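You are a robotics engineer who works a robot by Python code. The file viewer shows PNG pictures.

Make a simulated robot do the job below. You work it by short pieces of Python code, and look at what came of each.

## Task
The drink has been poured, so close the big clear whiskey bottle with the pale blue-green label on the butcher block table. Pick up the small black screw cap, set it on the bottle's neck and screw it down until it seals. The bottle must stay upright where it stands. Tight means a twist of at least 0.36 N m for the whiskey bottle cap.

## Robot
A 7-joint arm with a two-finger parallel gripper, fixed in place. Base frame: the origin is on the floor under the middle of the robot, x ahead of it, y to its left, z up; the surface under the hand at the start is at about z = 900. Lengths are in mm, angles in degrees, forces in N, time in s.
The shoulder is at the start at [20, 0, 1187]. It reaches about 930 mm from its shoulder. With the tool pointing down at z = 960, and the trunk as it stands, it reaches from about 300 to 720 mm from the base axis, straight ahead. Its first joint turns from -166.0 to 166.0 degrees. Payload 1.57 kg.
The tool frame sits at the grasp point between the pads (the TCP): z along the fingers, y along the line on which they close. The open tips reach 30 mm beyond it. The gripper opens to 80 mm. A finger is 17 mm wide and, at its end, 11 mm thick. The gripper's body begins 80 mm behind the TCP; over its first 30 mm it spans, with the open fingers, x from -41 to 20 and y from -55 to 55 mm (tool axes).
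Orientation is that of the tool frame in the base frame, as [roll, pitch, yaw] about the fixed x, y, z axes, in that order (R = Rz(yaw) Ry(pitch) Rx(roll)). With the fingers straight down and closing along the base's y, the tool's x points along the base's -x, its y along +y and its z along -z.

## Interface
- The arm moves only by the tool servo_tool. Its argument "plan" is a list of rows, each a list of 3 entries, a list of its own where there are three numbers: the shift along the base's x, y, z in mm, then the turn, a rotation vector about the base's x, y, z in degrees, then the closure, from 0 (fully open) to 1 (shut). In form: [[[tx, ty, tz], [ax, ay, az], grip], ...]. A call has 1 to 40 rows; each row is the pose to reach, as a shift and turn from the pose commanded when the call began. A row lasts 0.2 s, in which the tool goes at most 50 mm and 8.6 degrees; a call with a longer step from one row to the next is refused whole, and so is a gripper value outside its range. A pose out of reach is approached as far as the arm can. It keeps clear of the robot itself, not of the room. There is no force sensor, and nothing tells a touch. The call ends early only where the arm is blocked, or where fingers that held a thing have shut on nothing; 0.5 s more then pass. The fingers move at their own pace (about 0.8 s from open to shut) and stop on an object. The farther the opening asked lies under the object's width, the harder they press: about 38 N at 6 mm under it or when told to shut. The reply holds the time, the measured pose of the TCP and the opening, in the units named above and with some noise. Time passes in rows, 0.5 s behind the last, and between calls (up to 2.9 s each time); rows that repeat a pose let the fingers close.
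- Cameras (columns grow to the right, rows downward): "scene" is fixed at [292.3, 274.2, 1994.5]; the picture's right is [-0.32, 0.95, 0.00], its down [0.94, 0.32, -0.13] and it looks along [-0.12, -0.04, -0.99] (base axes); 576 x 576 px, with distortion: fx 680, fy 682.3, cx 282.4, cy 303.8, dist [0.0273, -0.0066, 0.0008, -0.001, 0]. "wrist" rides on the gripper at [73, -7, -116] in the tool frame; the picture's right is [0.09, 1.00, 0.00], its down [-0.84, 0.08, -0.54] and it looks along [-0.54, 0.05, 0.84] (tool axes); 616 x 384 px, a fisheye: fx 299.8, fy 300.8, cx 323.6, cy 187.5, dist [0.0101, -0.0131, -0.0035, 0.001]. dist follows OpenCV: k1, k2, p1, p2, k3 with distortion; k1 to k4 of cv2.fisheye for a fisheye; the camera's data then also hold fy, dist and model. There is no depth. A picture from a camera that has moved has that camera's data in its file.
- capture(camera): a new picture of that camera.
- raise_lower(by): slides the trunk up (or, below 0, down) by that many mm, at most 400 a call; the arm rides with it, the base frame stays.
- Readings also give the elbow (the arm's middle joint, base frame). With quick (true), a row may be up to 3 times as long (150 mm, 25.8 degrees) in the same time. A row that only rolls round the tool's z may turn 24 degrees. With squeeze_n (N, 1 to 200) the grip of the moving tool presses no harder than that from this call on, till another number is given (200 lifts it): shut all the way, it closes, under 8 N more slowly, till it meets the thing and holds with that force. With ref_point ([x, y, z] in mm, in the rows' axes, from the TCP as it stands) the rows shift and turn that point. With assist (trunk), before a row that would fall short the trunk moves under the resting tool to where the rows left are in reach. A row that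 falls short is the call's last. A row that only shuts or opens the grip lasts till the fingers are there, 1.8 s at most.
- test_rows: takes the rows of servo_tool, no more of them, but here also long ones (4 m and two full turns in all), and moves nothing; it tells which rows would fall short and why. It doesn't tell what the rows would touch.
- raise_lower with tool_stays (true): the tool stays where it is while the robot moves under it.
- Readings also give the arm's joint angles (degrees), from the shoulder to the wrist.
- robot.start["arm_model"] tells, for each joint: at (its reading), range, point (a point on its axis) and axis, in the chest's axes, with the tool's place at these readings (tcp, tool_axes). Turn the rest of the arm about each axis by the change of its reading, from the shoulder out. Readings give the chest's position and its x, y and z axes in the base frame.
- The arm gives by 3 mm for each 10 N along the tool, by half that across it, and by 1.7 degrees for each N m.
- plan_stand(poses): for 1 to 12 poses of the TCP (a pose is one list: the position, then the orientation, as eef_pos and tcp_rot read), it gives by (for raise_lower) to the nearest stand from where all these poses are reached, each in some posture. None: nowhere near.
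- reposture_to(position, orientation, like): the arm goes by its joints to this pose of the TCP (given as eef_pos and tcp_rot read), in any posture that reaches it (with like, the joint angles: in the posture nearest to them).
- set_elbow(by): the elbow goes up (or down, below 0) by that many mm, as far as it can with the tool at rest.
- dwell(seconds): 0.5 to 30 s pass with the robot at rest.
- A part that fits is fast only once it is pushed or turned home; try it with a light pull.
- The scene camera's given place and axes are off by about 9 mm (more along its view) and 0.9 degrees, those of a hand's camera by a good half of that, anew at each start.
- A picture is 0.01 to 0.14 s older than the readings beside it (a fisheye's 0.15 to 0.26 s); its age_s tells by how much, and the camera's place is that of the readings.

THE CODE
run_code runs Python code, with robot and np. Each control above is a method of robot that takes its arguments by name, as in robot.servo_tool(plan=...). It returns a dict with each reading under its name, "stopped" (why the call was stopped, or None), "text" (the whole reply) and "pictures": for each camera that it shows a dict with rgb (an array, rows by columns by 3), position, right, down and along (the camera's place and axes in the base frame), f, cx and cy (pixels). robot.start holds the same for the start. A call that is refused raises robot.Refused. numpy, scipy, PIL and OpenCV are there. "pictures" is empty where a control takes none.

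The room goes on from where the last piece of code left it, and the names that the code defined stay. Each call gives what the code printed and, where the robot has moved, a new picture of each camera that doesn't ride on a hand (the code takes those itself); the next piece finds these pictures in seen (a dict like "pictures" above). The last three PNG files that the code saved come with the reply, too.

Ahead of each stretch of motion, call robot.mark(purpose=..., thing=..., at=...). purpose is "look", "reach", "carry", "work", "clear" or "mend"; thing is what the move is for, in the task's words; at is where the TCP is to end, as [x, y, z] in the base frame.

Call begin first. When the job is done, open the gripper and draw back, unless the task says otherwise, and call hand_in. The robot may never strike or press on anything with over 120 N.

Request:
begin()

```text
The code runs in /workdir/runs/start0.
time: 0.0
eef_pos: [217.5, 317.2, 1405.9]
tcp_rot: [180.0, 0.1, -179.9]
grip_width: 80.2
joint angles: [-61.9, 1.1, -3.7, 80.2, 0.1, 98.6, 58.2]
elbow: [40.0, 34.9, 1545.7]
trunk travel left (down, up): [-367.0, 113.0]
chest position: [0.4, -0.0, 1187.5]
chest axes: [[1.0, 0.0, 0.0], [0.0, 1.0, 0.0], [0.0, 0.0, 1.0]]
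at 0 s; pictures: scene
```

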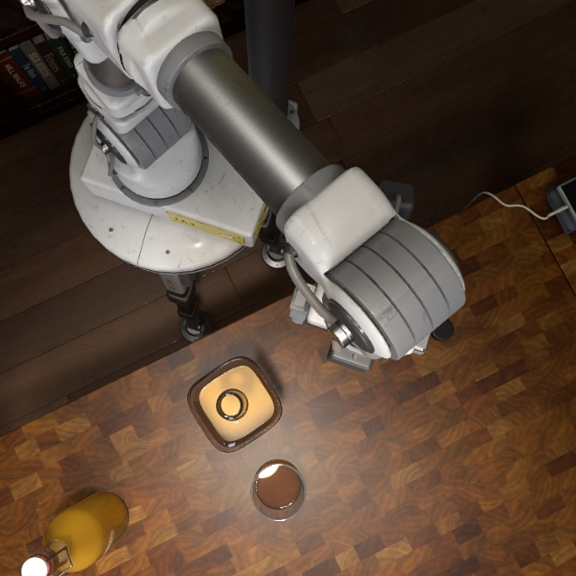

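```python
import cv2, json
from PIL import Image
print(robot.start.keys())
print(robot.start['arm_model'])
print(robot.start['text'])
s=robot.start['pictures']['scene']
print({k:v for k,v in s.items() if k!='rgb'})
w=robot.capture(camera='wrist')
print(w['text'])
w0=w['pictures']['wrist']
print({k:v for k,v in w0.items() if k!='rgb'})
Image.fromarray(w0['rgb']).resize((1232,768),Image.LANCZOS).save('w0.png')
Image.fromarray(s['rgb']).resize((1152,1152),Image.LANCZOS).save('s0.png')
```

```text
dict_keys(['stopped', 'text', 'time', 'eef_pos', 'tcp_rot', 'grip_width', 'joint angles', 'elbow', 'trunk travel left (down, up)', 'chest position', 'chest axes', 'pictures', 'arm_model'])
{'at': [-61.92, 1.14, -3.72, 80.24, 0.07, 98.62, 58.21], 'range': [[-164.0, 164.0], [-84.0, 118.0], [-147.0, 147.0], [2.0, 147.0], [-164.0, 164.0], [-115.0, 115.0], [-172.0, 172.0]], 'point': [[20.0, 0.0, -140.0], [20.0, 0.0, 0.0], [21.0, 1.9, 108.0], [41.4, 35.4, 359.3], [95.3, 122.5, 409.4], [215.7, 316.8, 444.0], [215.7, 316.8, 374.0]], 'axis': [[0.0, 0.0, -1.0], [-0.8823, 0.4707, 0.0], [0.0093, 0.0175, 0.9998], [-0.8499, 0.5269, -0.0013], [0.5208, 0.8404, 0.1499], [-0.85, 0.5268, -0.0001], [0.0001, 0.0, -1.0]], 'slides': [False, False, False, False, False, False, False], 'tcp': [215.7, 316.8, 219.0], 'tool_axes': [[-1.0, 0.0, -0.0001], [0.0, 1.0, 0.0], [0.0001, 0.0, -1.0]]}
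time: 0.0
eef_pos: [217.5, 317.2, 1405.9]
tcp_rot: [180.0, 0.1, -179.9]
grip_width: 80.2
joint angles: [-61.9, 1.1, -3.7, 80.2, 0.1, 98.6, 58.2]
elbow: [40.0, 34.9, 1545.7]
trunk travel left (down, up): [-367.0, 113.0]
chest position: [0.4, -0.0, 1187.5]
chest axes: [[1.0, 0.0, 0.0], [0.0, 1.0, 0.0], [0.0, 0.0, 1.0]]
{'position': array([ 292.3,  274.2, 1994.5]), 'right': array([-0.3203,  0.9473,  0.    ]), 'down': array([ 0.9392,  0.3175, -0.1305]), 'along': array([-0.1237, -0.0418, -0.9914]), 'f': 680.0, 'cx': 282.4, 'cy': 303.8, 'fy': 682.3, 'dist': array([ 0.0273, -0.0066,  0.0008, -0.001 ,  0.    ]), 'model': 'radial', 'age_s': 0.077}
taken
{'position': array([ 143.4,  310. , 1521.1]), 'right': array([-0.0912,  0.9958, -0.0015]), 'down': array([0.837 , 0.0775, 0.5417]), 'along': array([ 0.5395,  0.0481, -0.8406]), 'f': 299.8, 'cx': 323.6, 'cy': 187.5, 'fy': 300.8, 'dist': array([ 0.0101, -0.0131, -0.0035,  0.001 ]), 'model': 'fisheye', 'age_s': 0.209}
at 0 s; pictures: w0.png, s0.png
```

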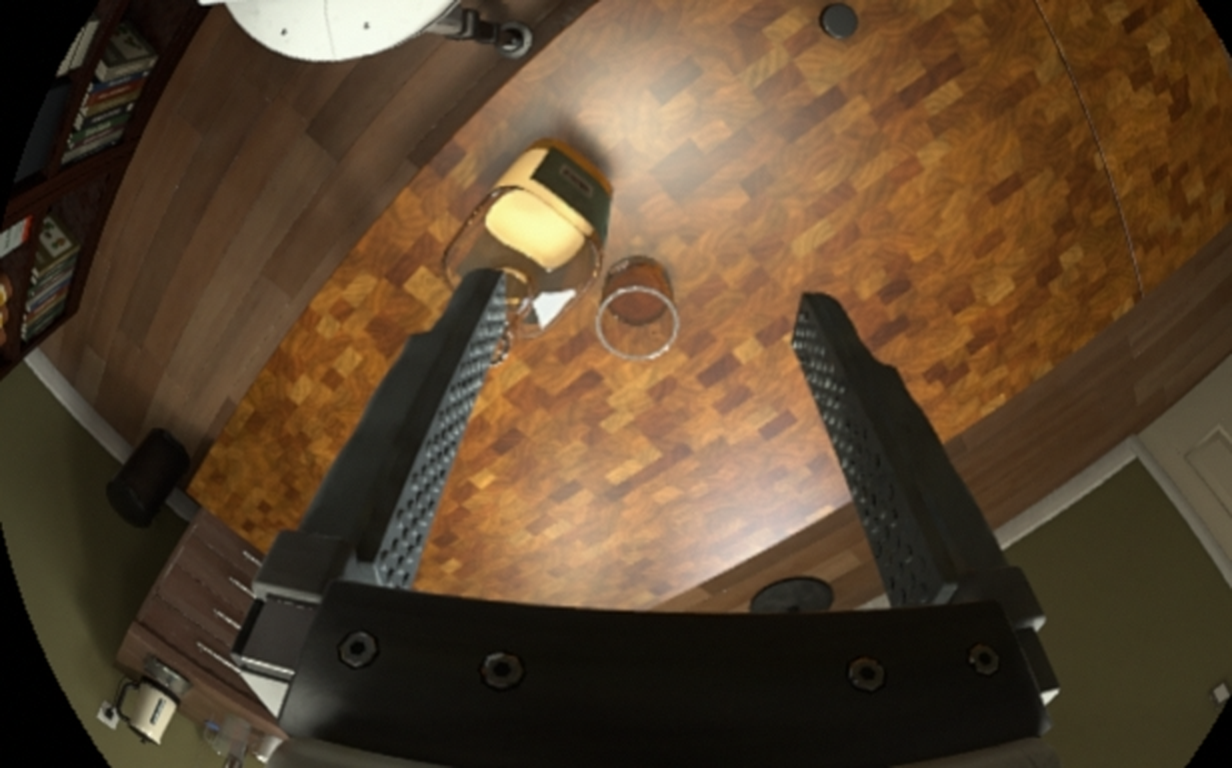

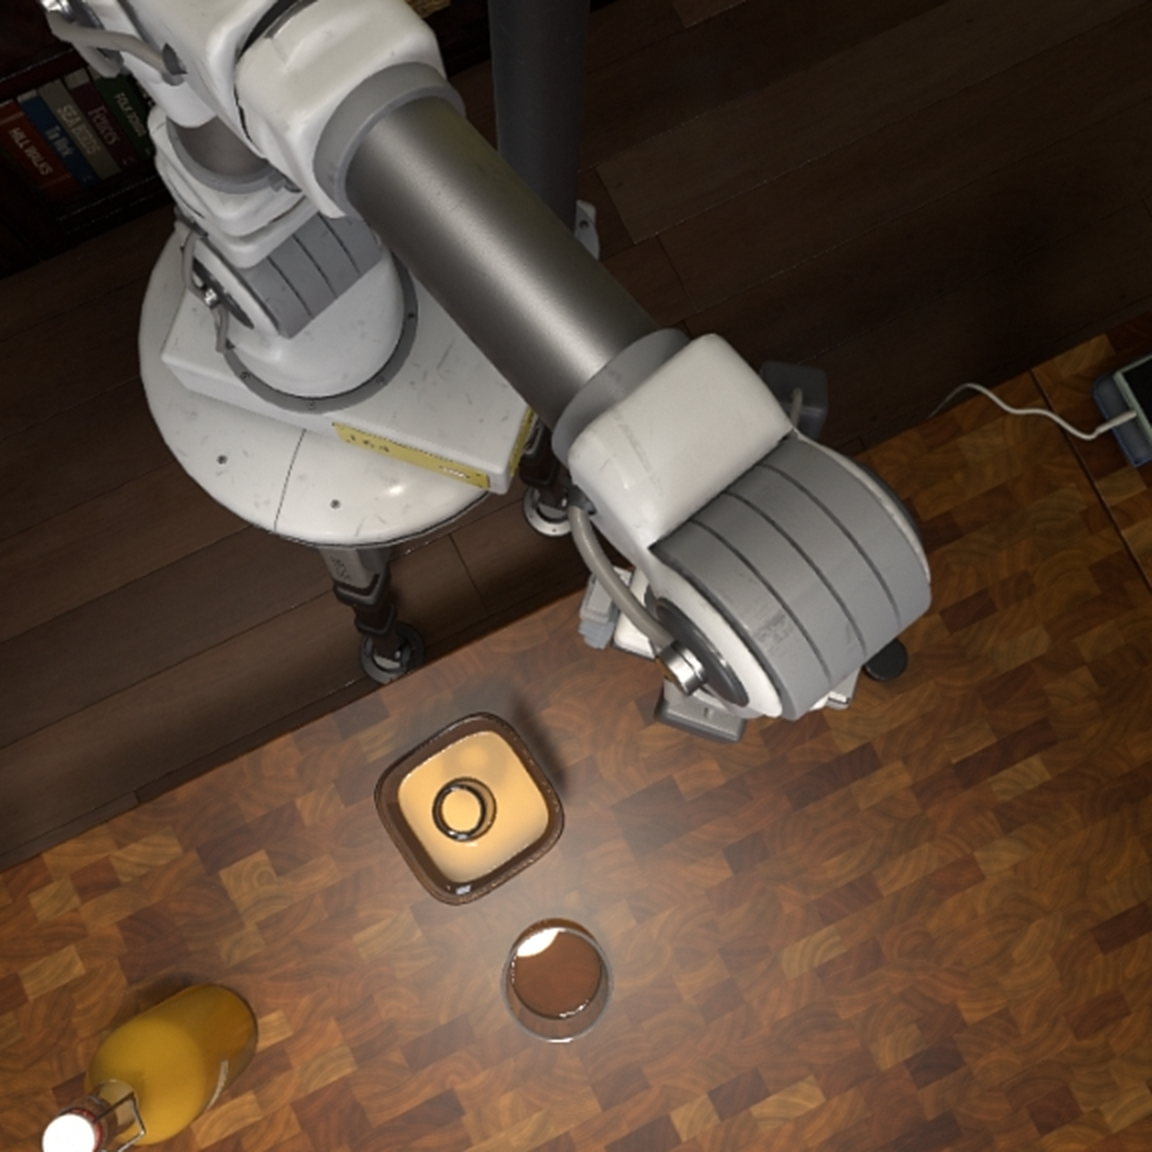

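```python
from scipy.spatial.transform import Rotation as Rot
from scipy.optimize import least_squares
def Kof(c): return np.array([[c['f'],0,c['cx']],[0,c['fy'],c['cy']],[0,0,1.]])
def Rof(c): return np.stack([c['right'],c['down'],c['along']],1)
def ray(c,uv):
    uv=np.array(uv,float).reshape(-1,1,2)
    if c['model']=='fisheye': n=cv2.fisheye.undistortPoints(uv,Kof(c),np.array(c['dist'],float))
    else: n=cv2.undistortPoints(uv,Kof(c),np.array(c['dist'],float))
    n=n.reshape(-1,2); d=np.c_[n,np.ones(len(n))]@Rof(c).T
    d/=np.linalg.norm(d,axis=1)[:,None]
    return d if len(d)>1 else d[0]
def proj(c,P):
    P=np.array(P,float).reshape(-1,3); q=(P-c['position'])@Rof(c)
    if c['model']=='fisheye':
        r=np.hypot(q[:,0],q[:,1]); th=np.arctan2(r,q[:,2]); k=c['dist']
        td=th*(1+k[0]*th**2+k[1]*th**4+k[2]*th**6+k[3]*th**8)
        o=np.c_[c['f']*td*q[:,0]/r+c['cx'],c['fy']*td*q[:,1]/r+c['cy']]
    else:
        o=cv2.projectPoints(q,np.zeros(3),np.zeros(3),Kof(c),np.array(c['dist'],float))[0].reshape(-1,2)
    return o if len(o)>1 else o[0]
def onz(c,uv,z):
    d=ray(c,uv); p=c['position']
    if d.ndim==1: return p+d*(z-p[2])/d[2]
    return p+d*((z-p[2])/d[:,2])[:,None]
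def tri(obs):
    A=np.zeros((3,3));b=np.zeros(3)
    for c,uv in obs:
        d=ray(c,uv);M=np.eye(3)-np.outer(d,d);A+=M;b+=M@c['position']
    P=np.linalg.solve(A,b)
    return P,[np.round(proj(c,P)-uv,1) for c,uv in obs]
def cap_avg(cam,n=4):
    ps=[robot.capture(camera=cam)['pictures'][cam] for _ in range(n)]
    c=dict(ps[-1]); c['rgb']=np.mean([p['rgb'].astype(float) for p in ps],0).round().astype(np.uint8)
    for k in ['position','right','down','along']: c[k]=np.mean([p[k] for p in ps],0)
    return c
def crop(c,x0,y0,x1,y1,sc,name,gamma=1.0,curves=(),grid=10):
    im=c['rgb'][y0:y1,x0:x1].astype(float)/255
    im=(255*im**gamma).astype(np.uint8)
    im=cv2.resize(im,None,fx=sc,fy=sc,interpolation=cv2.INTER_CUBIC)
    for x in range((x0//grid+1)*grid,x1,grid):
        X=int((x-x0+.5)*sc); cv2.line(im,(X,0),(X,8),(0,255,255),1); cv2.putText(im,str(x),(X-12,20),0,.4,(0,255,255),1)
    for y in range((y0//grid+1)*grid,y1,grid):
        Y=int((y-y0+.5)*sc); cv2.line(im,(0,Y),(8,Y),(0,255,255),1); cv2.putText(im,str(y),(10,Y+4),0,.4,(0,255,255),1)
    for pts,col in curves:
        for p in np.array(pts).reshape(-1,2):
            cv2.circle(im,(int(round((p[0]-x0+.5)*sc-.5)),int(round((p[1]-y0+.5)*sc-.5))),1,col,-1)
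    Image.fromarray(im).save(name)
np.set_printoptions(precision=2,suppress=True)
S0=cap_avg('scene');W0=cap_avg('wrist')
crop(S0,175,345,295,465,8,'a.png',0.7)
crop(W0,205,55,355,195,7,'b.png',0.7)
crop(W0,395,0,445,35,16,'c.png',0.7)
print(tri([(S0,(442,329)),(W0,(419,10))]))
print(onz(S0,(442,329),915),onz(W0,(419,10),915))
print(tri([(S0,(278.5,491)),(W0,(318.5,161))]))
for z in (900,1000,1100,1200): print(onz(S0,(229.5,404.5),z))
```

```text
(array([110.32, 485.83, 922.21]), [array([ 4. , -2.2]), array([-2.8,  1.9])])
[114.37 482.3  915.  ] [104.79 493.11 915.  ]
(array([425.38, 318.97, 984.24]), [array([3.7, 1.4]), array([-2.8, -0.4])])
[335.2  199.92 900.  ]
[ 331.28  206.71 1000.  ]
[ 327.36  213.5  1100.  ]
[ 323.44  220.28 1200.  ]
at 0 s; pictures: a.png, b.png, c.png
```

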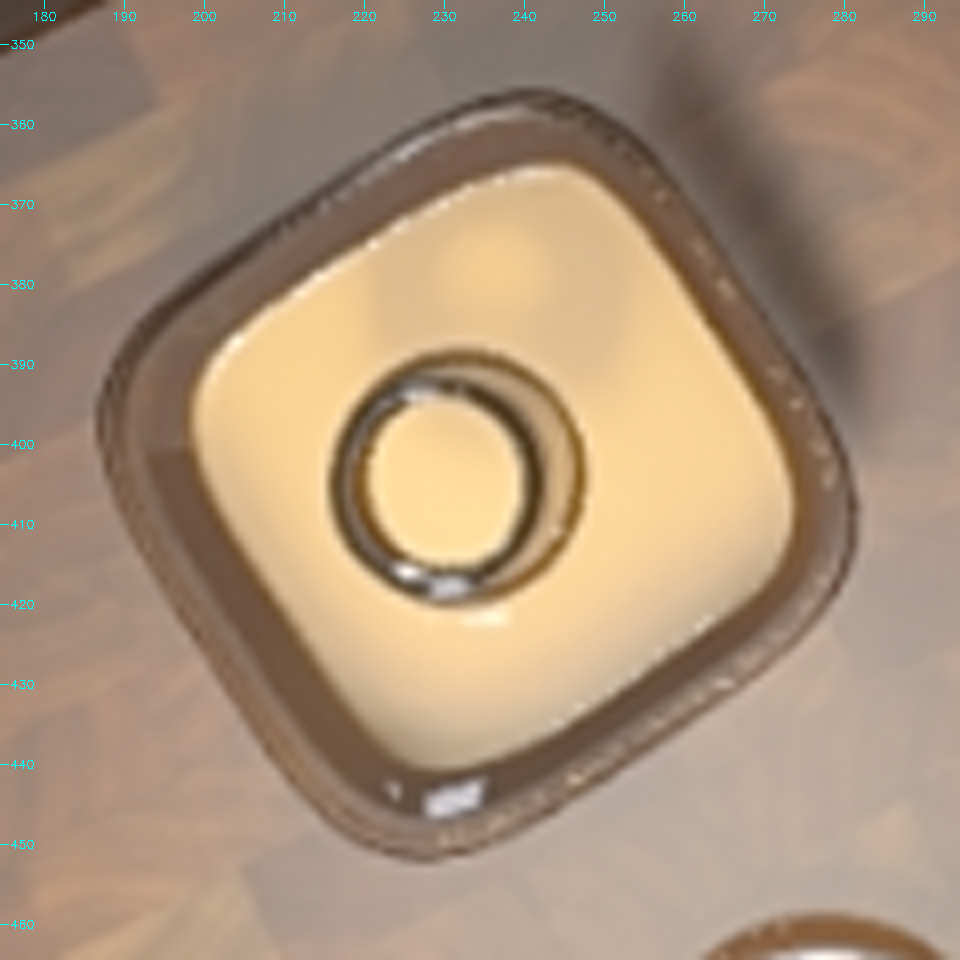

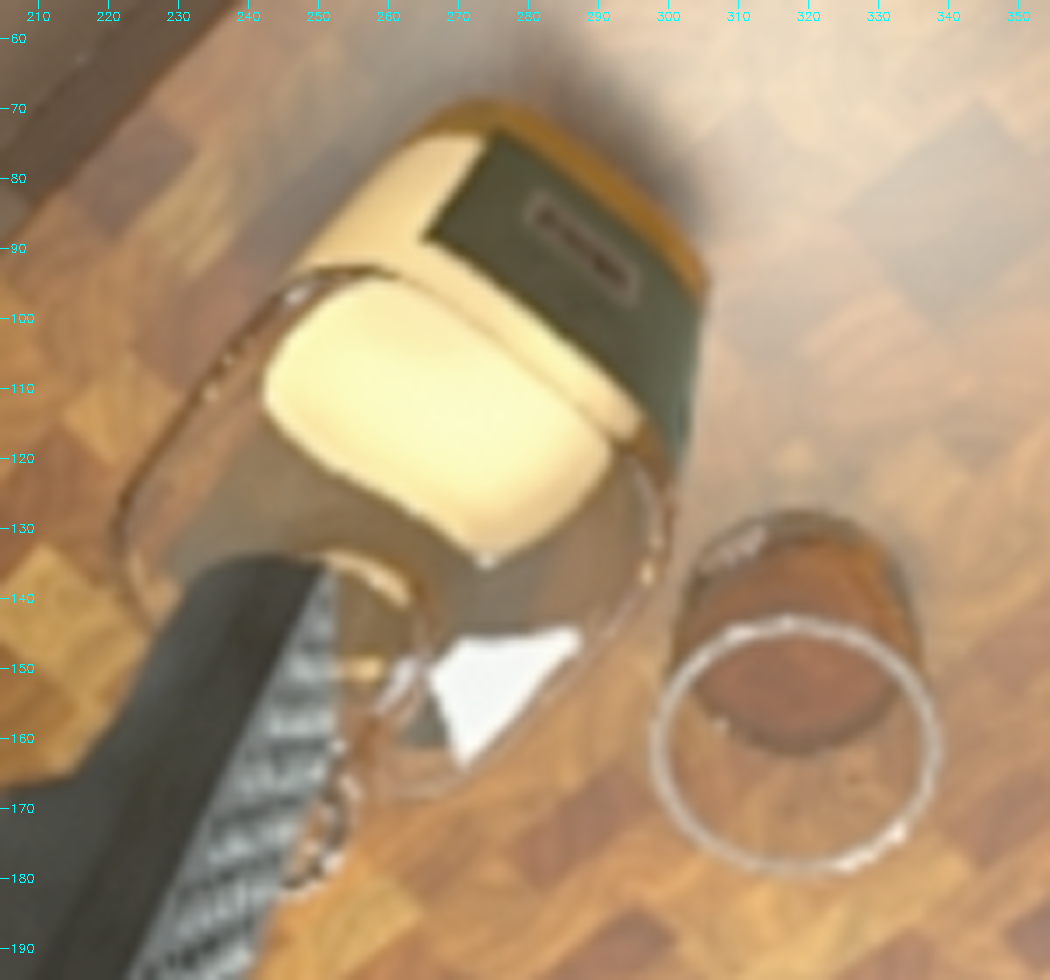

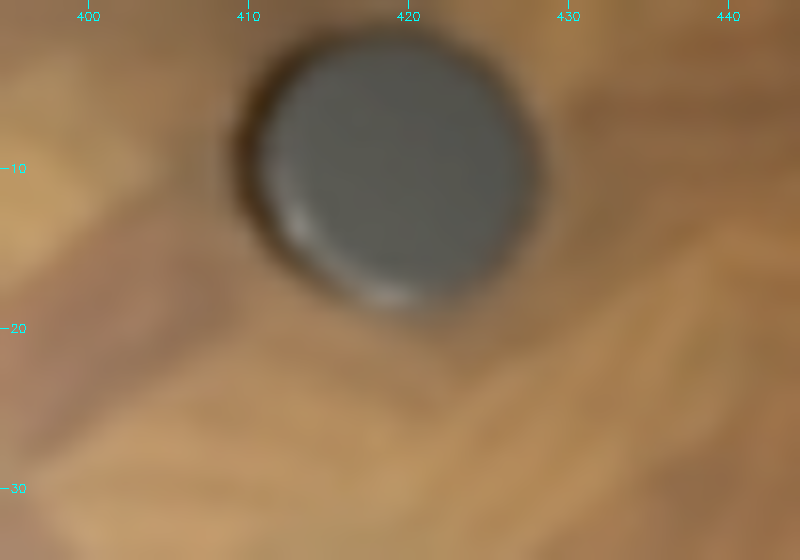

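```python
print(tri([(S0,(229.3,405)),(W0,(243,171))]))
def Rtool(rot): return Rot.from_euler('xyz',rot,degrees=True).as_matrix()
R0=Rtool(robot.start['tcp_rot']); p0=np.array(robot.start['eef_pos'])
Rc_t=R0.T@Rof(W0); pc_t=R0.T@(W0['position']-p0)
print(Rc_t,pc_t)
print(w.keys())
ps=[robot.capture(camera='wrist') for _ in range(4)]
for p in ps: print(p['pictures']['wrist']['position'],p['pictures']['wrist']['right']*100,p.get('eef_pos'),p.get('time'))
def camat(p,yaw):
    R=Rtool([180,0,yaw]); c=dict(W0); M=R@Rc_t
    c['position']=np.array(p)+R@pc_t; c['right'],c['down'],c['along']=M.T
    return c
for p,y in [((195,352,1310),200),((195,352,1310),210),((190,360,1290),200),((190,360,1290),215),((180,375,1260),200),((110,487,1020),270)]:
    c=camat(p,y); print(p,y,proj(c,[[325,215,1160],[325,215,900],[110,487,915]]).ravel())
print(robot.plan_stand(poses=[[110,487,932,180,0,-90],[325,215,1230,180,0,15],[325,215,1170,180,0,15],[325,215,1170,180,0,180]]))
```

```text
(array([ 324.79,  224.89, 1213.96]), [array([2.7, 2.1]), array([-3. , -1.1])])
[[ 0.09 -0.84 -0.54]
 [ 1.    0.08  0.05]
 [ 0.   -0.54  0.84]] [  73.91   -7.07 -115.33]
dict_keys(['stopped', 'text', 'taken', 'pictures'])
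[ 143.4  310.  1521.1] [-9.12 99.58 -0.15] None None
[ 143.4  310.  1521.1] [-9.12 99.58 -0.15] None None
[ 143.4  310.  1521.1] [-9.12 99.58 -0.15] None None
[ 143.4  310.  1521.1] [-9.12 99.58 -0.15] None None
(195, 352, 1310) 200 [161.   159.23 226.72  93.96 417.33  52.06]
(195, 352, 1310) 210 [148.5  132.85 220.96  77.51 416.53  67.65]
(190, 360, 1290) 200 [146.1  169.32 218.68  97.87 415.37  53.81]
(190, 360, 1290) 215 [126.92 125.43 210.55  70.79 413.19  76.52]
(180, 375, 1260) 200 [120.2  186.78 203.95 104.97 409.71  57.15]
(110, 487, 1020) 270 [ -76.49 -169.62  119.91 -146.49  324.55  113.56]
{'stopped': None, 'text': 'by: 0.0', 'by': 0.0, 'pictures': {}}
at 0 s; pictures: scene
```

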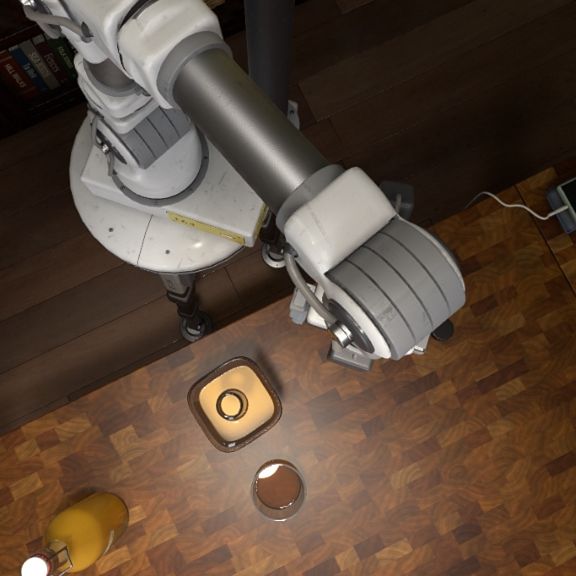

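```python
cmd={'p':np.array([216.5,317.,1406.]),'yaw':180.,'g':0.}
log=[]
def prof(n):
    t=np.arange(1,n+1)/n
    return 0.35*t+0.65*(0.5-0.5*np.cos(np.pi*t))
def rows_to(p,yaw,g,n):
    d=np.array(p,float)-cmd['p']; a=yaw-cmd['yaw']
    return [[(d*s).tolist(),[0,0,float(a*s)],float(cmd['g']+(g-cmd['g'])*s)] for s in prof(n)]
def run(rows,**kw):
    r=robot.servo_tool(plan=rows,**kw)
    cmd['p']=cmd['p']+np.array(rows[-1][0]); cmd['yaw']+=rows[-1][1][2]; cmd['g']=rows[-1][2]
    log.append((dict(cmd),r))
    print('cmd',cmd['p'],round(cmd['yaw'],2),'|',r['stopped'],r['time'],r['eef_pos'],r['tcp_rot'],r['grip_width'],r['joint angles'],r['chest position'],list(r['pictures']))
    return r
robot.mark(purpose='reach',thing='small black screw cap',at=[110,487,933])
r=run(rows_to([186,366,1295],208,0.,5))
W1=cap_avg('wrist');S1=cap_avg('scene')
print(W1['position'])
Image.fromarray(W1['rgb']).resize((1232,768),Image.LANCZOS).save('a.png')
```

```text
cmd [ 186.  366. 1295.] 208.0 | None 1.5 [185.2, 367.7, 1294.0] [-179.9, -0.1, -152.0] 80.2 [-64.3, 4.4, 1.4, 95.4, 0.0, 80.3, 37.6] [0.5, 0.1, 1187.6] []
[ 126.1  325.4 1409.5]
at 2 s; pictures: scene, a.png
```

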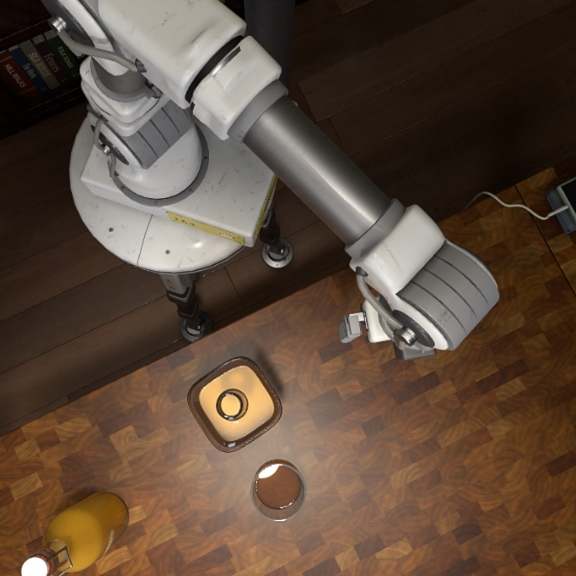

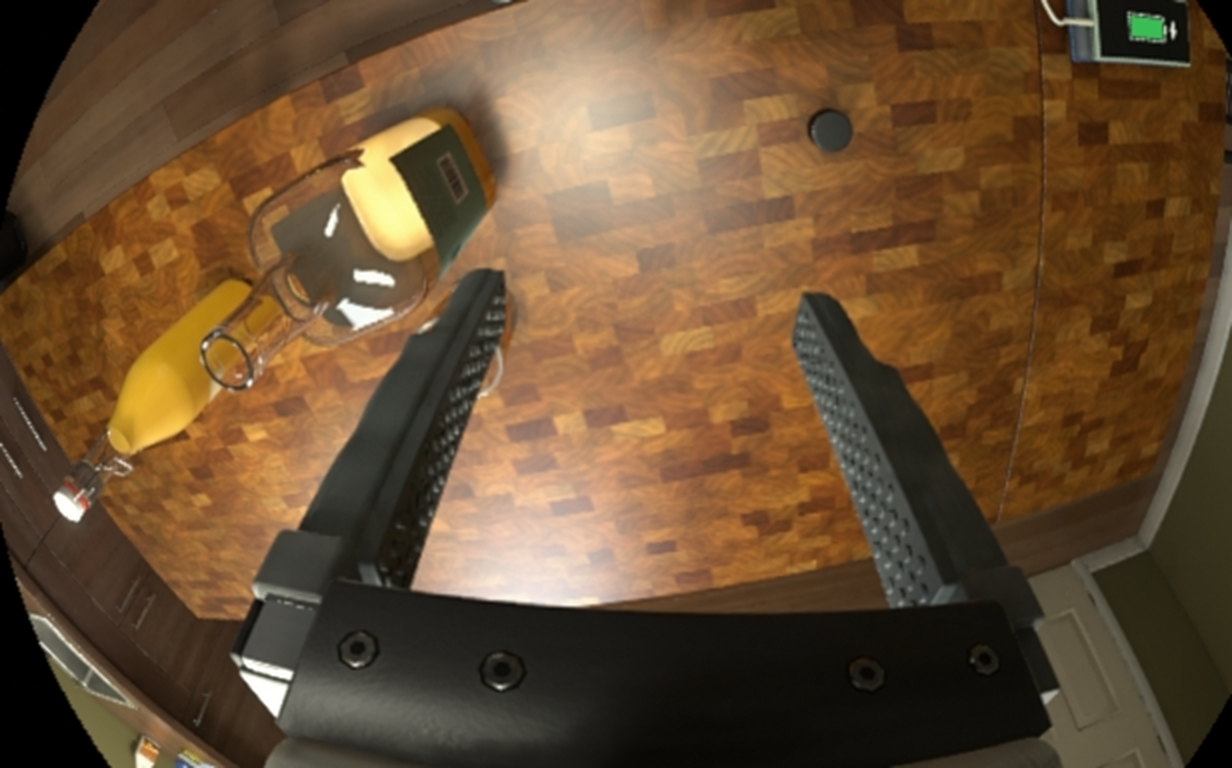

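```python
print(tri([(S0,(229.3,405)),(W1,(113,180))]))
print(tri([(W0,(419.5,9.8)),(W1,(415.8,65.5))]), onz(W1,(415.8,65.5),915))
crop(W1,85,115,185,205,10,'b.png',0.8)
r=run(rows_to([107,490,985],285,0.25,13))
W2=cap_avg('wrist');S2=cap_avg('scene')
print(W2['position'])
Image.fromarray(W2['rgb']).resize((1232,768),Image.LANCZOS).save('a.png')
```

```text
(array([ 325.35,  226.  , 1216.24]), [array([3.3, 2.9]), array([-3.7, -3.8])])
(array([106.7 , 480.44, 960.6 ]), [array([ 0.1, -0.2]), array([-0.3,  0.1])]) [104.28 496.44 915.  ]
cmd [107. 490. 985.] 285.0 | None 4.9 [104.5, 489.2, 985.6] [179.9, 0.1, -74.9] 59.0 [-69.8, 39.2, 13.8, 101.2, -13.2, 41.2, -14.5] [0.4, -0.1, 1187.3] []
[ 131.4  420.2 1101.3]
at 5 s; pictures: scene, b.png, a.png
```

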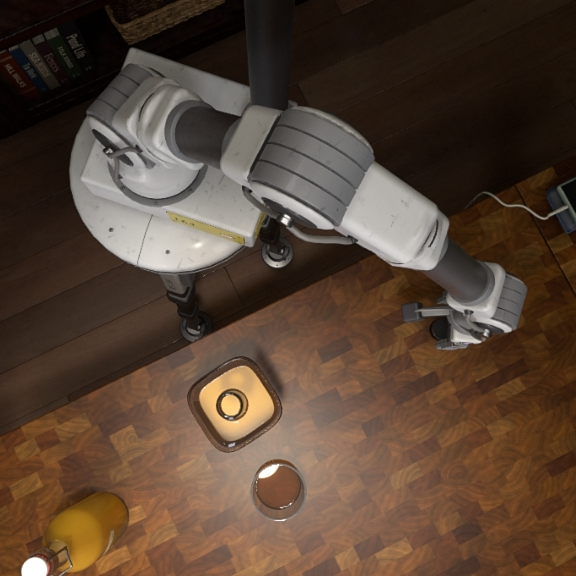

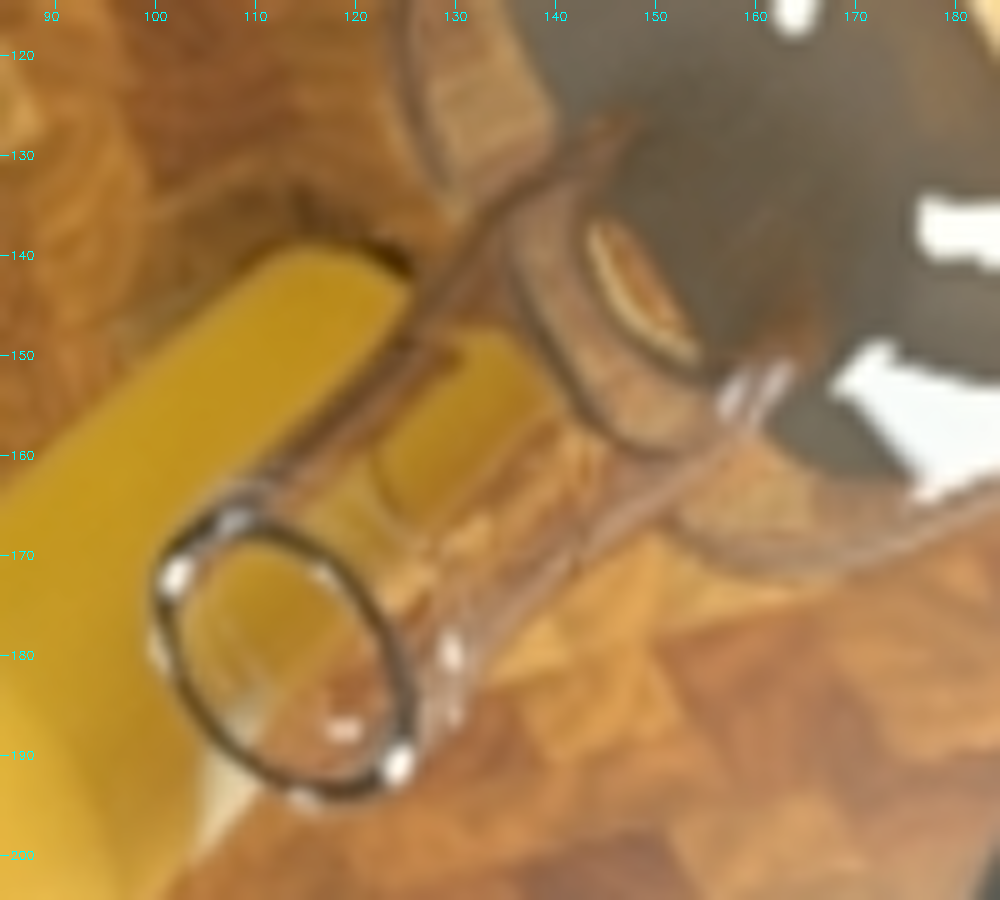

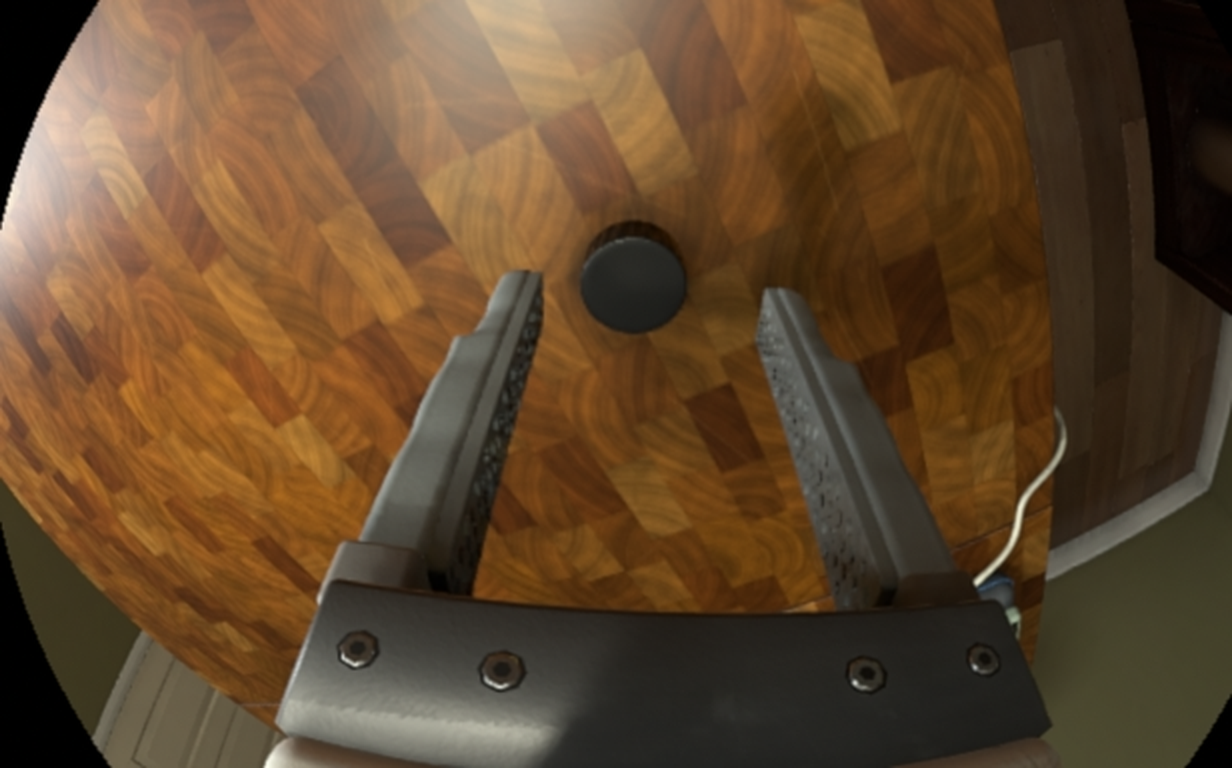

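```python
from scipy.ndimage import gaussian_filter, map_coordinates
# nominal mount from the three pictures
rd=[robot.start,log[0][1],log[1][1]]; Ws=[W0,W1,W2]
Rc_t=Rot.from_matrix([Rtool(r['tcp_rot']).T@Rof(c) for r,c in zip(rd,Ws)]).mean().as_matrix()
print(Rc_t*100,[Rtool(r['tcp_rot']).T@(c['position']-r['eef_pos']) for r,c in zip(rd,Ws)])
pc_t=np.array([73.,-7,-116])
def toolof(c):
    R=Rot.from_matrix(Rof(c)).as_matrix()@Rc_t.T; return c['position']-R@pc_t,R
for c in Ws:
    p,R=toolof(c); print(p,Rot.from_matrix(R).as_euler('xyz',degrees=True))
def corr(c,x):
    M=Rot.from_matrix(Rof(c)).as_matrix(); o=dict(c)
    o['position']=c['position']+M@x[:3]
    M=M@Rot.from_rotvec(np.radians(x[3:6])).as_matrix()
    o['right'],o['down'],o['along']=M.T
    return o
def polymask(shape,inc,exc):
    m=np.zeros(shape,np.uint8)
    for p in inc: cv2.fillPoly(m,[(np.array(p)/2).astype(np.int32)],1)
    for p in exc: cv2.fillPoly(m,[(np.array(p)/2).astype(np.int32)],0)
    return m
fL=[(465,260),(515,260),(515,330),(425,600),(280,600),(280,530),(400,330)]
fR=[(790,285),(840,285),(905,365),(1020,570),(1020,610),(880,610),(785,350)]
W0['mask']=polymask((384,616),[[(610,0),(1170,0),(1225,80),(1225,230),(950,430),(640,595),(420,580),(210,500),(330,290),(480,120)]],[fL,fR,[(540,120),(620,160),(690,290),(690,365),(480,370),(435,260)],[(810,0),(865,0),(865,45),(810,45)]])
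W1['mask']=polymask((384,616),[[(540,5),(1030,5),(1060,75),(1210,80),(1205,290),(1140,460),(880,560),(600,595),(420,580),(210,605),(20,310),(260,110)]],[fL,fR,[(440,90),(515,140),(525,400),(300,360),(70,530),(45,490),(120,370),(240,270),(250,190)],[(800,100),(860,100),(860,160),(800,160)]])
W2['mask']=polymask((384,616),[[(150,5),(985,5),(1040,300),(1040,550),(960,595),(600,600),(300,570),(200,640),(15,480),(10,280)]],[[(500,260),(550,260),(550,320),(480,610),(310,610),(330,530),(445,330)],[(752,280),(805,280),(865,360),(985,580),(985,620),(825,620),(748,340)],[(570,210),(695,210),(695,340),(570,340)]])
S0['mask']=polymask((576,576),[[(0,880),(560,615),(640,750),(870,730),(945,600),(930,440),(1030,440),(1150,480),(1150,1150),(0,1150)]],[[(365,700),(580,690),(625,1050),(490,1050),(365,850)],[(30,1150),(80,1030),(200,970),(270,1000),(260,1100),(200,1150)]])
def rect(c,z,box,res,blur):
    xs=np.arange(box[0],box[1],res);ys=np.arange(box[2],box[3],res)
    X,Y=np.meshgrid(xs,ys);uv=proj(c,np.c_[X.ravel(),Y.ravel(),np.full(X.size,z)]).astype(np.float32)
    u=uv[:,0].reshape(X.shape);v=uv[:,1].reshape(X.shape)
    g=np.log(c['rgb'][...,:2].astype(np.float32).mean(2)+5)
    im=cv2.remap(g,u,v,cv2.INTER_CUBIC);m=cv2.remap(c['mask'],u,v,cv2.INTER_NEAREST).astype(np.float32)
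    f=lambda s: gaussian_filter(im*m,s/res)/(gaussian_filter(m,s/res)+1e-6)
    return ((f(blur)-f(14))*m).astype(np.float32),m
def match(a,b,z,box=(-200,750,-100,900),res=1.,half=28,srch=25,step=30,blur=1.5,thr=0.7):
    A,ma=rect(a,z,box,res,blur);B,mb=rect(b,z,box,res,blur);out=[]
    for i in range(half+srch,A.shape[0]-half-srch,step):
        for j in range(half+srch,A.shape[1]-half-srch,step):
            if ma[i-half:i+half+1,j-half:j+half+1].min()<1 or mb[i,j]<1: continue
            c=cv2.matchTemplate(B[i-half-srch:i+half+srch+1,j-half-srch:j+half+srch+1],A[i-half:i+half+1,j-half:j+half+1],cv2.TM_CCOEFF_NORMED)
            k,l=np.unravel_index(c.argmax(),c.shape)
            if c[k,l]<thr or k in(0,2*srch) or l in(0,2*srch): continue
            I,J=i+k-srch,j+l-srch
            if mb[I-half:I+half+1,J-half:J+half+1].min()<1: continue
            dk=.5*(c[k-1,l]-c[k+1,l])/(c[k-1,l]-2*c[k,l]+c[k+1,l]);dl=.5*(c[k,l-1]-c[k,l+1])/(c[k,l-1]-2*c[k,l]+c[k,l+1])
            out.append(np.r_[proj(a,[box[0]+j*res,box[2]+i*res,z]),proj(b,[box[0]+(J+dl)*res,box[2]+(I+dk)*res,z])])
    return np.array(out)
C={'W0':W0,'W1':W1,'W2':W2,'S0':S0}
def cc(n,x): return corr(C[n],x[:6] if n[0]=='W' else x[6:12])
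X=np.zeros(13);X[12]=900
pairs=[('W0','W1'),('W0','W2'),('W1','W2'),('S0','W0'),('S0','W1'),('S0','W2')]
def resid(x):
    o=[x[:3]/4,x[3:6]/.4,x[6:9]/9,x[9:12]/.7]
    for (a,b),m in M.items():
        if len(m)<2: continue
        o.append(((proj(cc(a,x),onz(cc(b,x),m[:,2:],x[12]))-m[:,:2])/0.3).ravel())
    return np.concatenate(o)
for it in range(2):
    M={p:match(cc(p[0],X),cc(p[1],X),X[12],srch=25 if it==0 else 6) for p in pairs}
    print({k:len(v) for k,v in M.items()})
    sol=least_squares(resid,X,loss='soft_l1');X=sol.x
    print(X,np.std(sol.fun)*.3,np.sqrt(np.diag(np.linalg.inv(sol.jac.T@sol.jac))))
crop(W2,245,95,405,190,7,'a.png',0.55)
```

```text
[[  9.19 -83.76 -53.85]
 [ 99.58   7.69   5.04]
 [ -0.08 -54.09  84.11]] [array([  73.91,   -7.07, -115.33]), array([  72.24,   -9.8 , -115.36]), array([  73.42,   -7.79, -115.84])]
[ 216.54  316.69 1405.17] [-179.87    0.07  179.96]
[ 186.98  365.99 1293.39] [ 179.96   -0.09 -151.87]
[105.38 489.04 985.47] [179.92   0.12 -74.89]
{('W0', 'W1'): 153, ('W0', 'W2'): 68, ('W1', 'W2'): 30, ('S0', 'W0'): 96, ('S0', 'W1'): 92, ('S0', 'W2'): 28}
[  -4.42  186.28 -305.14   -0.65   -2.2     4.05  -12.39  -73.39 -364.86
   -0.87    1.2     3.62 1261.8 ] 1.1817447490374346 [ 0.34 25.24 38.07  0.05  0.14  0.18  2.74  5.69 45.65  0.18  0.15  0.24
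 45.2 ]
{('W0', 'W1'): 156, ('W0', 'W2'): 70, ('W1', 'W2'): 31, ('S0', 'W0'): 105, ('S0', 'W1'): 97, ('S0', 'W2'): 56}
[  -3.52  295.05 -466.76   -0.38   -1.62    3.32  -12.27  -88.95 -559.61
   -0.5     1.27    2.77 1454.49] 1.54663215296139 [ 0.31 23.28 35.27  0.04  0.13  0.16  2.51  5.22 42.26  0.15  0.13  0.21
 41.84]
at 5 s; pictures: a.png
```

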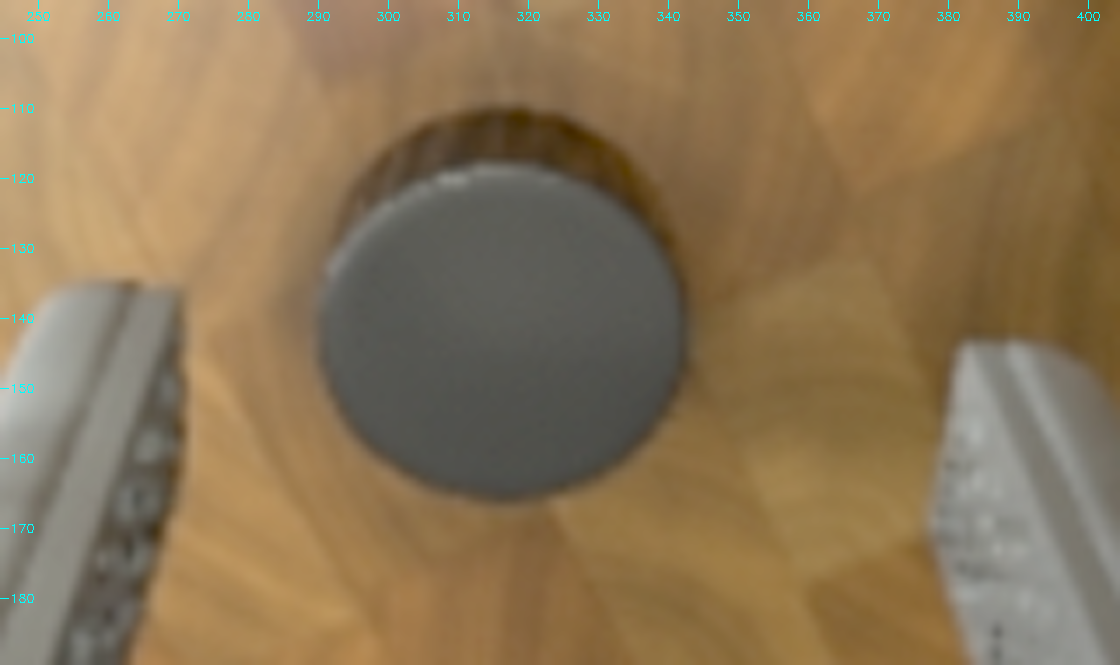

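```python
crop(W2,240,125,290,175,18,'a.png',0.6,grid=5)
crop(W2,360,130,410,180,18,'b.png',0.6,grid=5)
# wrist camera in tool frame
def tcam(x):
    c=dict(W2);c['position']=pc_t;c['right'],c['down'],c['along']=Rc_t.T
    return corr(c,x[:6])
for uv in [(270.7,135.5),(271.5,156),(381.5,143.5),(377,166)]: print(onz(tcam(np.zeros(6)),uv,30))
CM={'W0':(np.array([216.5,317.,1406.]),180.,robot.start),'W1':(log[0][0]['p'],208.,log[0][1]),'W2':(log[1][0]['p'],285.,log[1][1])}
def wn(): return [n for n in C if n[0]=='W']
def pose(n,x):
    i=wn().index(n);e=x[13+6*i:19+6*i]
    p,R=toolof(C[n]);r=CM[n][2]
    p=(p+np.array(r['eef_pos'])+CM[n][0])/3
    R=Rot.from_matrix([R,Rtool(r['tcp_rot']),Rtool([180,0,CM[n][1]])]).mean()
    return p+e[:3],(Rot.from_rotvec(np.radians(e[3:]))*R).as_matrix()
def cc(n,x):
    if n[0]=='S': return corr(C[n],x[6:12])
    p,R=pose(n,x);t=tcam(x);c=dict(C[n]);c['position']=p+R@t['position'];c['right'],c['down'],c['along']=(R@Rof(t)).T
    return c
def rob(r): return np.sign(r)*np.sqrt(2*np.log1p(r**2/2)+1e-18)
extra=lambda x: []
def resid(x):
    o=[x[:3]/4,x[3:6]/.4,x[6:9]/9,x[9:12]/.7,(x[12:13]-900)/5,(x[13:13+6*len(wn())].reshape(-1,6)/[.6,.6,.6,.08,.08,.08]).ravel()]
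    cs={n:cc(n,x) for n in C}
    for (a,b),m in M.items():
        if len(m)<2: continue
        o.append(rob(((proj(cs[a],onz(cs[b],m[:,2:],x[12]))-m[:,:2])/0.3).ravel()))
    return np.concatenate(o+extra(x))
X=np.zeros(13+18);X[12]=900
for it in range(3):
    M={p:match(cc(p[0],X),cc(p[1],X),X[12],srch=25 if it==0 else 6) for p in pairs}
    print({k:len(v) for k,v in M.items()})
    sol=least_squares(resid,X);X=sol.x
    print(X,np.std(sol.fun)*.3,np.sqrt(np.diag(np.linalg.inv(sol.jac.T@sol.jac)))[:13])
print(tcam(X)['position'])
for uv in [(270.7,135.5),(271.5,156),(381.5,143.5),(377,166)]: print(onz(tcam(X),uv,30))
print(tri([(cc('W0',X),(419.5,9.8)),(cc('W1',X),(415.8,65.5)),(cc('W2',X),(316.5,142))]))
print(tri([(cc('S0',X),(229.3,405)),(cc('W1',X),(113,180))]))
```

```text
[  9.5 -29.2  30. ]
[ -2.68 -28.63  30.  ]
[10.34 30.23 30.  ]
[-3.54 30.22 30.  ]
{('W0', 'W1'): 155, ('W0', 'W2'): 70, ('W1', 'W2'): 28, ('S0', 'W0'): 96, ('S0', 'W1'): 92, ('S0', 'W2'): 29}
[ -1.17   0.03   1.56  -0.1    0.3    0.64  -5.65   2.33 -18.23   0.08
   1.07  -0.47 896.62  -0.52   0.66  -0.89   0.    -0.03   0.15   0.82
  -0.69   0.98   0.03  -0.02  -0.35  -0.33   0.05  -0.12  -0.06  -0.01
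   0.19] 0.11724104235197777 [0.67 1.75 2.51 0.07 0.19 0.28 2.69 2.33 3.33 0.12 0.15 0.33 3.05]
{('W0', 'W1'): 166, ('W0', 'W2'): 71, ('W1', 'W2'): 32, ('S0', 'W0'): 104, ('S0', 'W1'): 99, ('S0', 'W2'): 55}
[ -1.4    0.2    1.65  -0.1    0.33   0.63  -7.25   1.64 -17.92   0.03
   1.16  -0.49 896.64  -0.46   0.65  -0.94   0.02  -0.03   0.16   0.75
  -0.69   1.03   0.04  -0.02  -0.36  -0.31   0.07  -0.12  -0.05  -0.04
   0.19] 0.09201295971945861 [0.66 1.75 2.51 0.06 0.19 0.28 2.56 2.21 3.32 0.11 0.14 0.33 3.04]
{('W0', 'W1'): 166, ('W0', 'W2'): 70, ('W1', 'W2'): 31, ('S0', 'W0'): 104, ('S0', 'W1'): 99, ('S0', 'W2'): 55}
[ -1.4    0.17   1.65  -0.1    0.32   0.63  -7.28   1.69 -17.77   0.03
   1.16  -0.49 896.73  -0.46   0.65  -0.93   0.02  -0.02   0.16   0.75
  -0.7    1.02   0.04  -0.02  -0.36  -0.31   0.07  -0.12  -0.05  -0.04
   0.19] 0.09085624037652368 [0.66 1.75 2.51 0.06 0.19 0.28 2.57 2.21 3.32 0.11 0.14 0.33 3.05]
[  71.84   -8.3  -114.7 ]
[  9.01 -29.1   30.  ]
[ -3.07 -28.61  30.  ]
[ 9.19 29.9  30.  ]
[-4.61 29.8  30.  ]
(array([106.1 , 501.6 , 914.83]), [array([ 0.2, -0. ]), array([-0.3, -0.2]), array([-0.3,  0.4])])
(array([ 324.55,  230.54, 1216.66]), [array([-0.1, -0.1]), array([0.1, 0.1])])
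at 5 s; pictures: a.png, b.png
```

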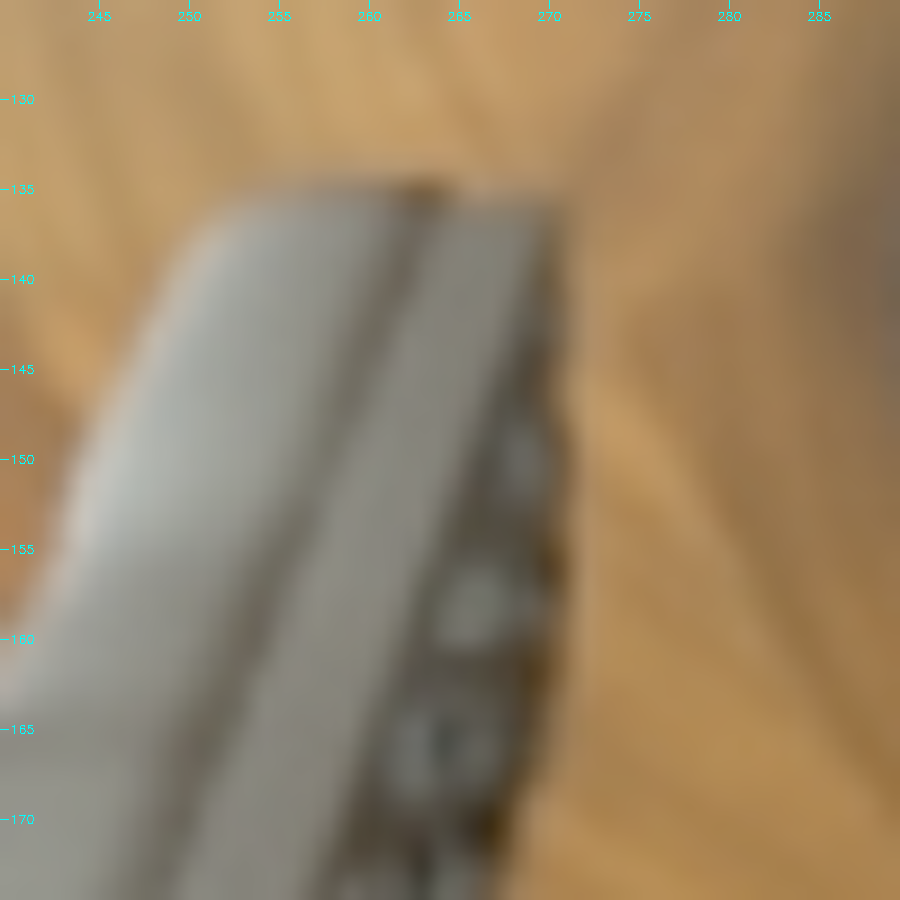

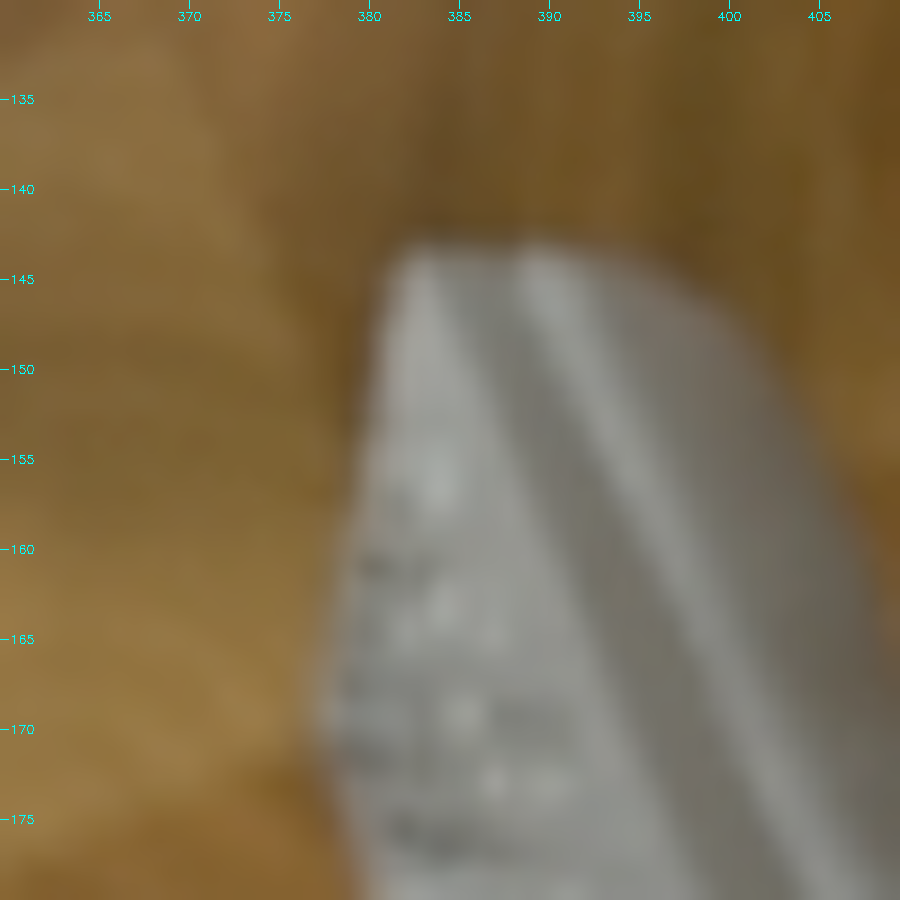

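```python
def circ(P,r,a=None):
    if a is None: a=np.linspace(0,2*np.pi,72,endpoint=False)
    return np.c_[P[0]+r*np.cos(a),P[1]+r*np.sin(a),np.full(len(a),P[2])]
def extra(x):
    t=tcam(x)
    return [((proj(t,[[8.,-29.5,29.6],[8.,29.5,29.6]])-[[270.6,135.7],[381.6,143.3]])/[.5,1.5]).ravel(),
            ((proj(t,[[-8.,-29.5,29.6],[-8.,29.5,29.6]])-[[270.7,163],[376.5,170]])/[.8,2.5]).ravel()]
sol=least_squares(resid,X);X=sol.x
print(X[:13],np.sqrt(np.diag(np.linalg.inv(sol.jac.T@sol.jac)))[:13],extra(X))
def radial_edges(img,c0,angs,r0,r1,sign=1,sm=0.6):
    g=gaussian_filter(img.astype(float),sm);out=[]
    rs=np.arange(r0,r1,.1)
    for a in angs:
        v=map_coordinates(g,[c0[1]+rs*np.sin(a),c0[0]+rs*np.cos(a)],order=3)
        k=np.argmax(sign*np.gradient(v));out.append([c0[0]+rs[k]*np.cos(a),c0[1]+rs[k]*np.sin(a)])
    return np.array(out)
c2=cc('W2',X)
eTop=np.r_[radial_edges(W2['rgb'][...,0],(316.5,142),np.radians(np.arange(-5,186,8)),20,30),radial_edges(W2['rgb'][...,2],(316.5,142),np.radians(np.arange(200,345,8)),20,28,-1)]
eBot=radial_edges(W2['rgb'][...,0],(316.5,133),np.radians(np.arange(230,315,6)),20,27)
def f(q):
    a=onz(c2,eTop,q[2]);b=onz(c2,eBot,X[12])
    return np.r_[np.hypot(*(a[:,:2]-q[:2]).T)-q[3],np.hypot(*(b[:,:2]-q[:2]).T)-q[3]]
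q=least_squares(f,[106,501,914,18],loss='soft_l1',f_scale=.2);print(q.x,np.std(q.fun));capq=q.x
print(tri([(cc('W0',X),(419.5,9.8)),(cc('W1',X),(415.8,65.5)),(c2,(316.5,142))]))
print(tri([(cc('S0',X),(229.3,405)),(cc('W1',X),(113,180))]))
print(pose('W2',X))
t=tcam(X)
edges=[proj(t,[[sx*8,sy*29.5,z] for z in np.arange(-20,30,1.)]) for sx in(1,-1) for sy in (1,-1)]
crop(W2,235,95,415,230,6,'a.png',0.55,[(proj(c2,circ(capq,capq[3])),(255,0,0)),(proj(c2,circ([*capq[:2],X[12]],capq[3])),(0,255,0))]+[(e,(0,0,255)) for e in edges])
s0=cc('S0',X)
print(np.linalg.norm(onz(s0,(216,405),1217)-onz(s0,(242.6,405),1217)))
```

```text
[ -1.87   0.91   1.59  -0.1    0.31   0.71  -8.95   2.05 -18.31   0.04
   1.25  -0.43 896.86] [0.34 0.5  0.78 0.06 0.13 0.19 2.11 1.9  1.66 0.11 0.12 0.22 1.25] [array([ 0.28,  0.35, -0.48,  0.71]), array([ 0.01, -0.01, -0.14,  0.09])]
[106.32 502.83 914.55  18.03] 0.20213869529846432
(array([106.64, 501.93, 915.3 ]), [array([ 0.2, -0. ]), array([-0.3, -0.2]), array([-0.3,  0.4])])
(array([ 325.06,  230.21, 1216.83]), [array([-0., -0.]), array([0., 0.])])
(array([105.55, 489.14, 985.13]), array([[ 0.26, -0.96, -0.  ],
       [-0.96, -0.26,  0.  ],
       [-0.  ,  0.  , -1.  ]]))
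30.635152244904305
at 5 s; pictures: a.png
```

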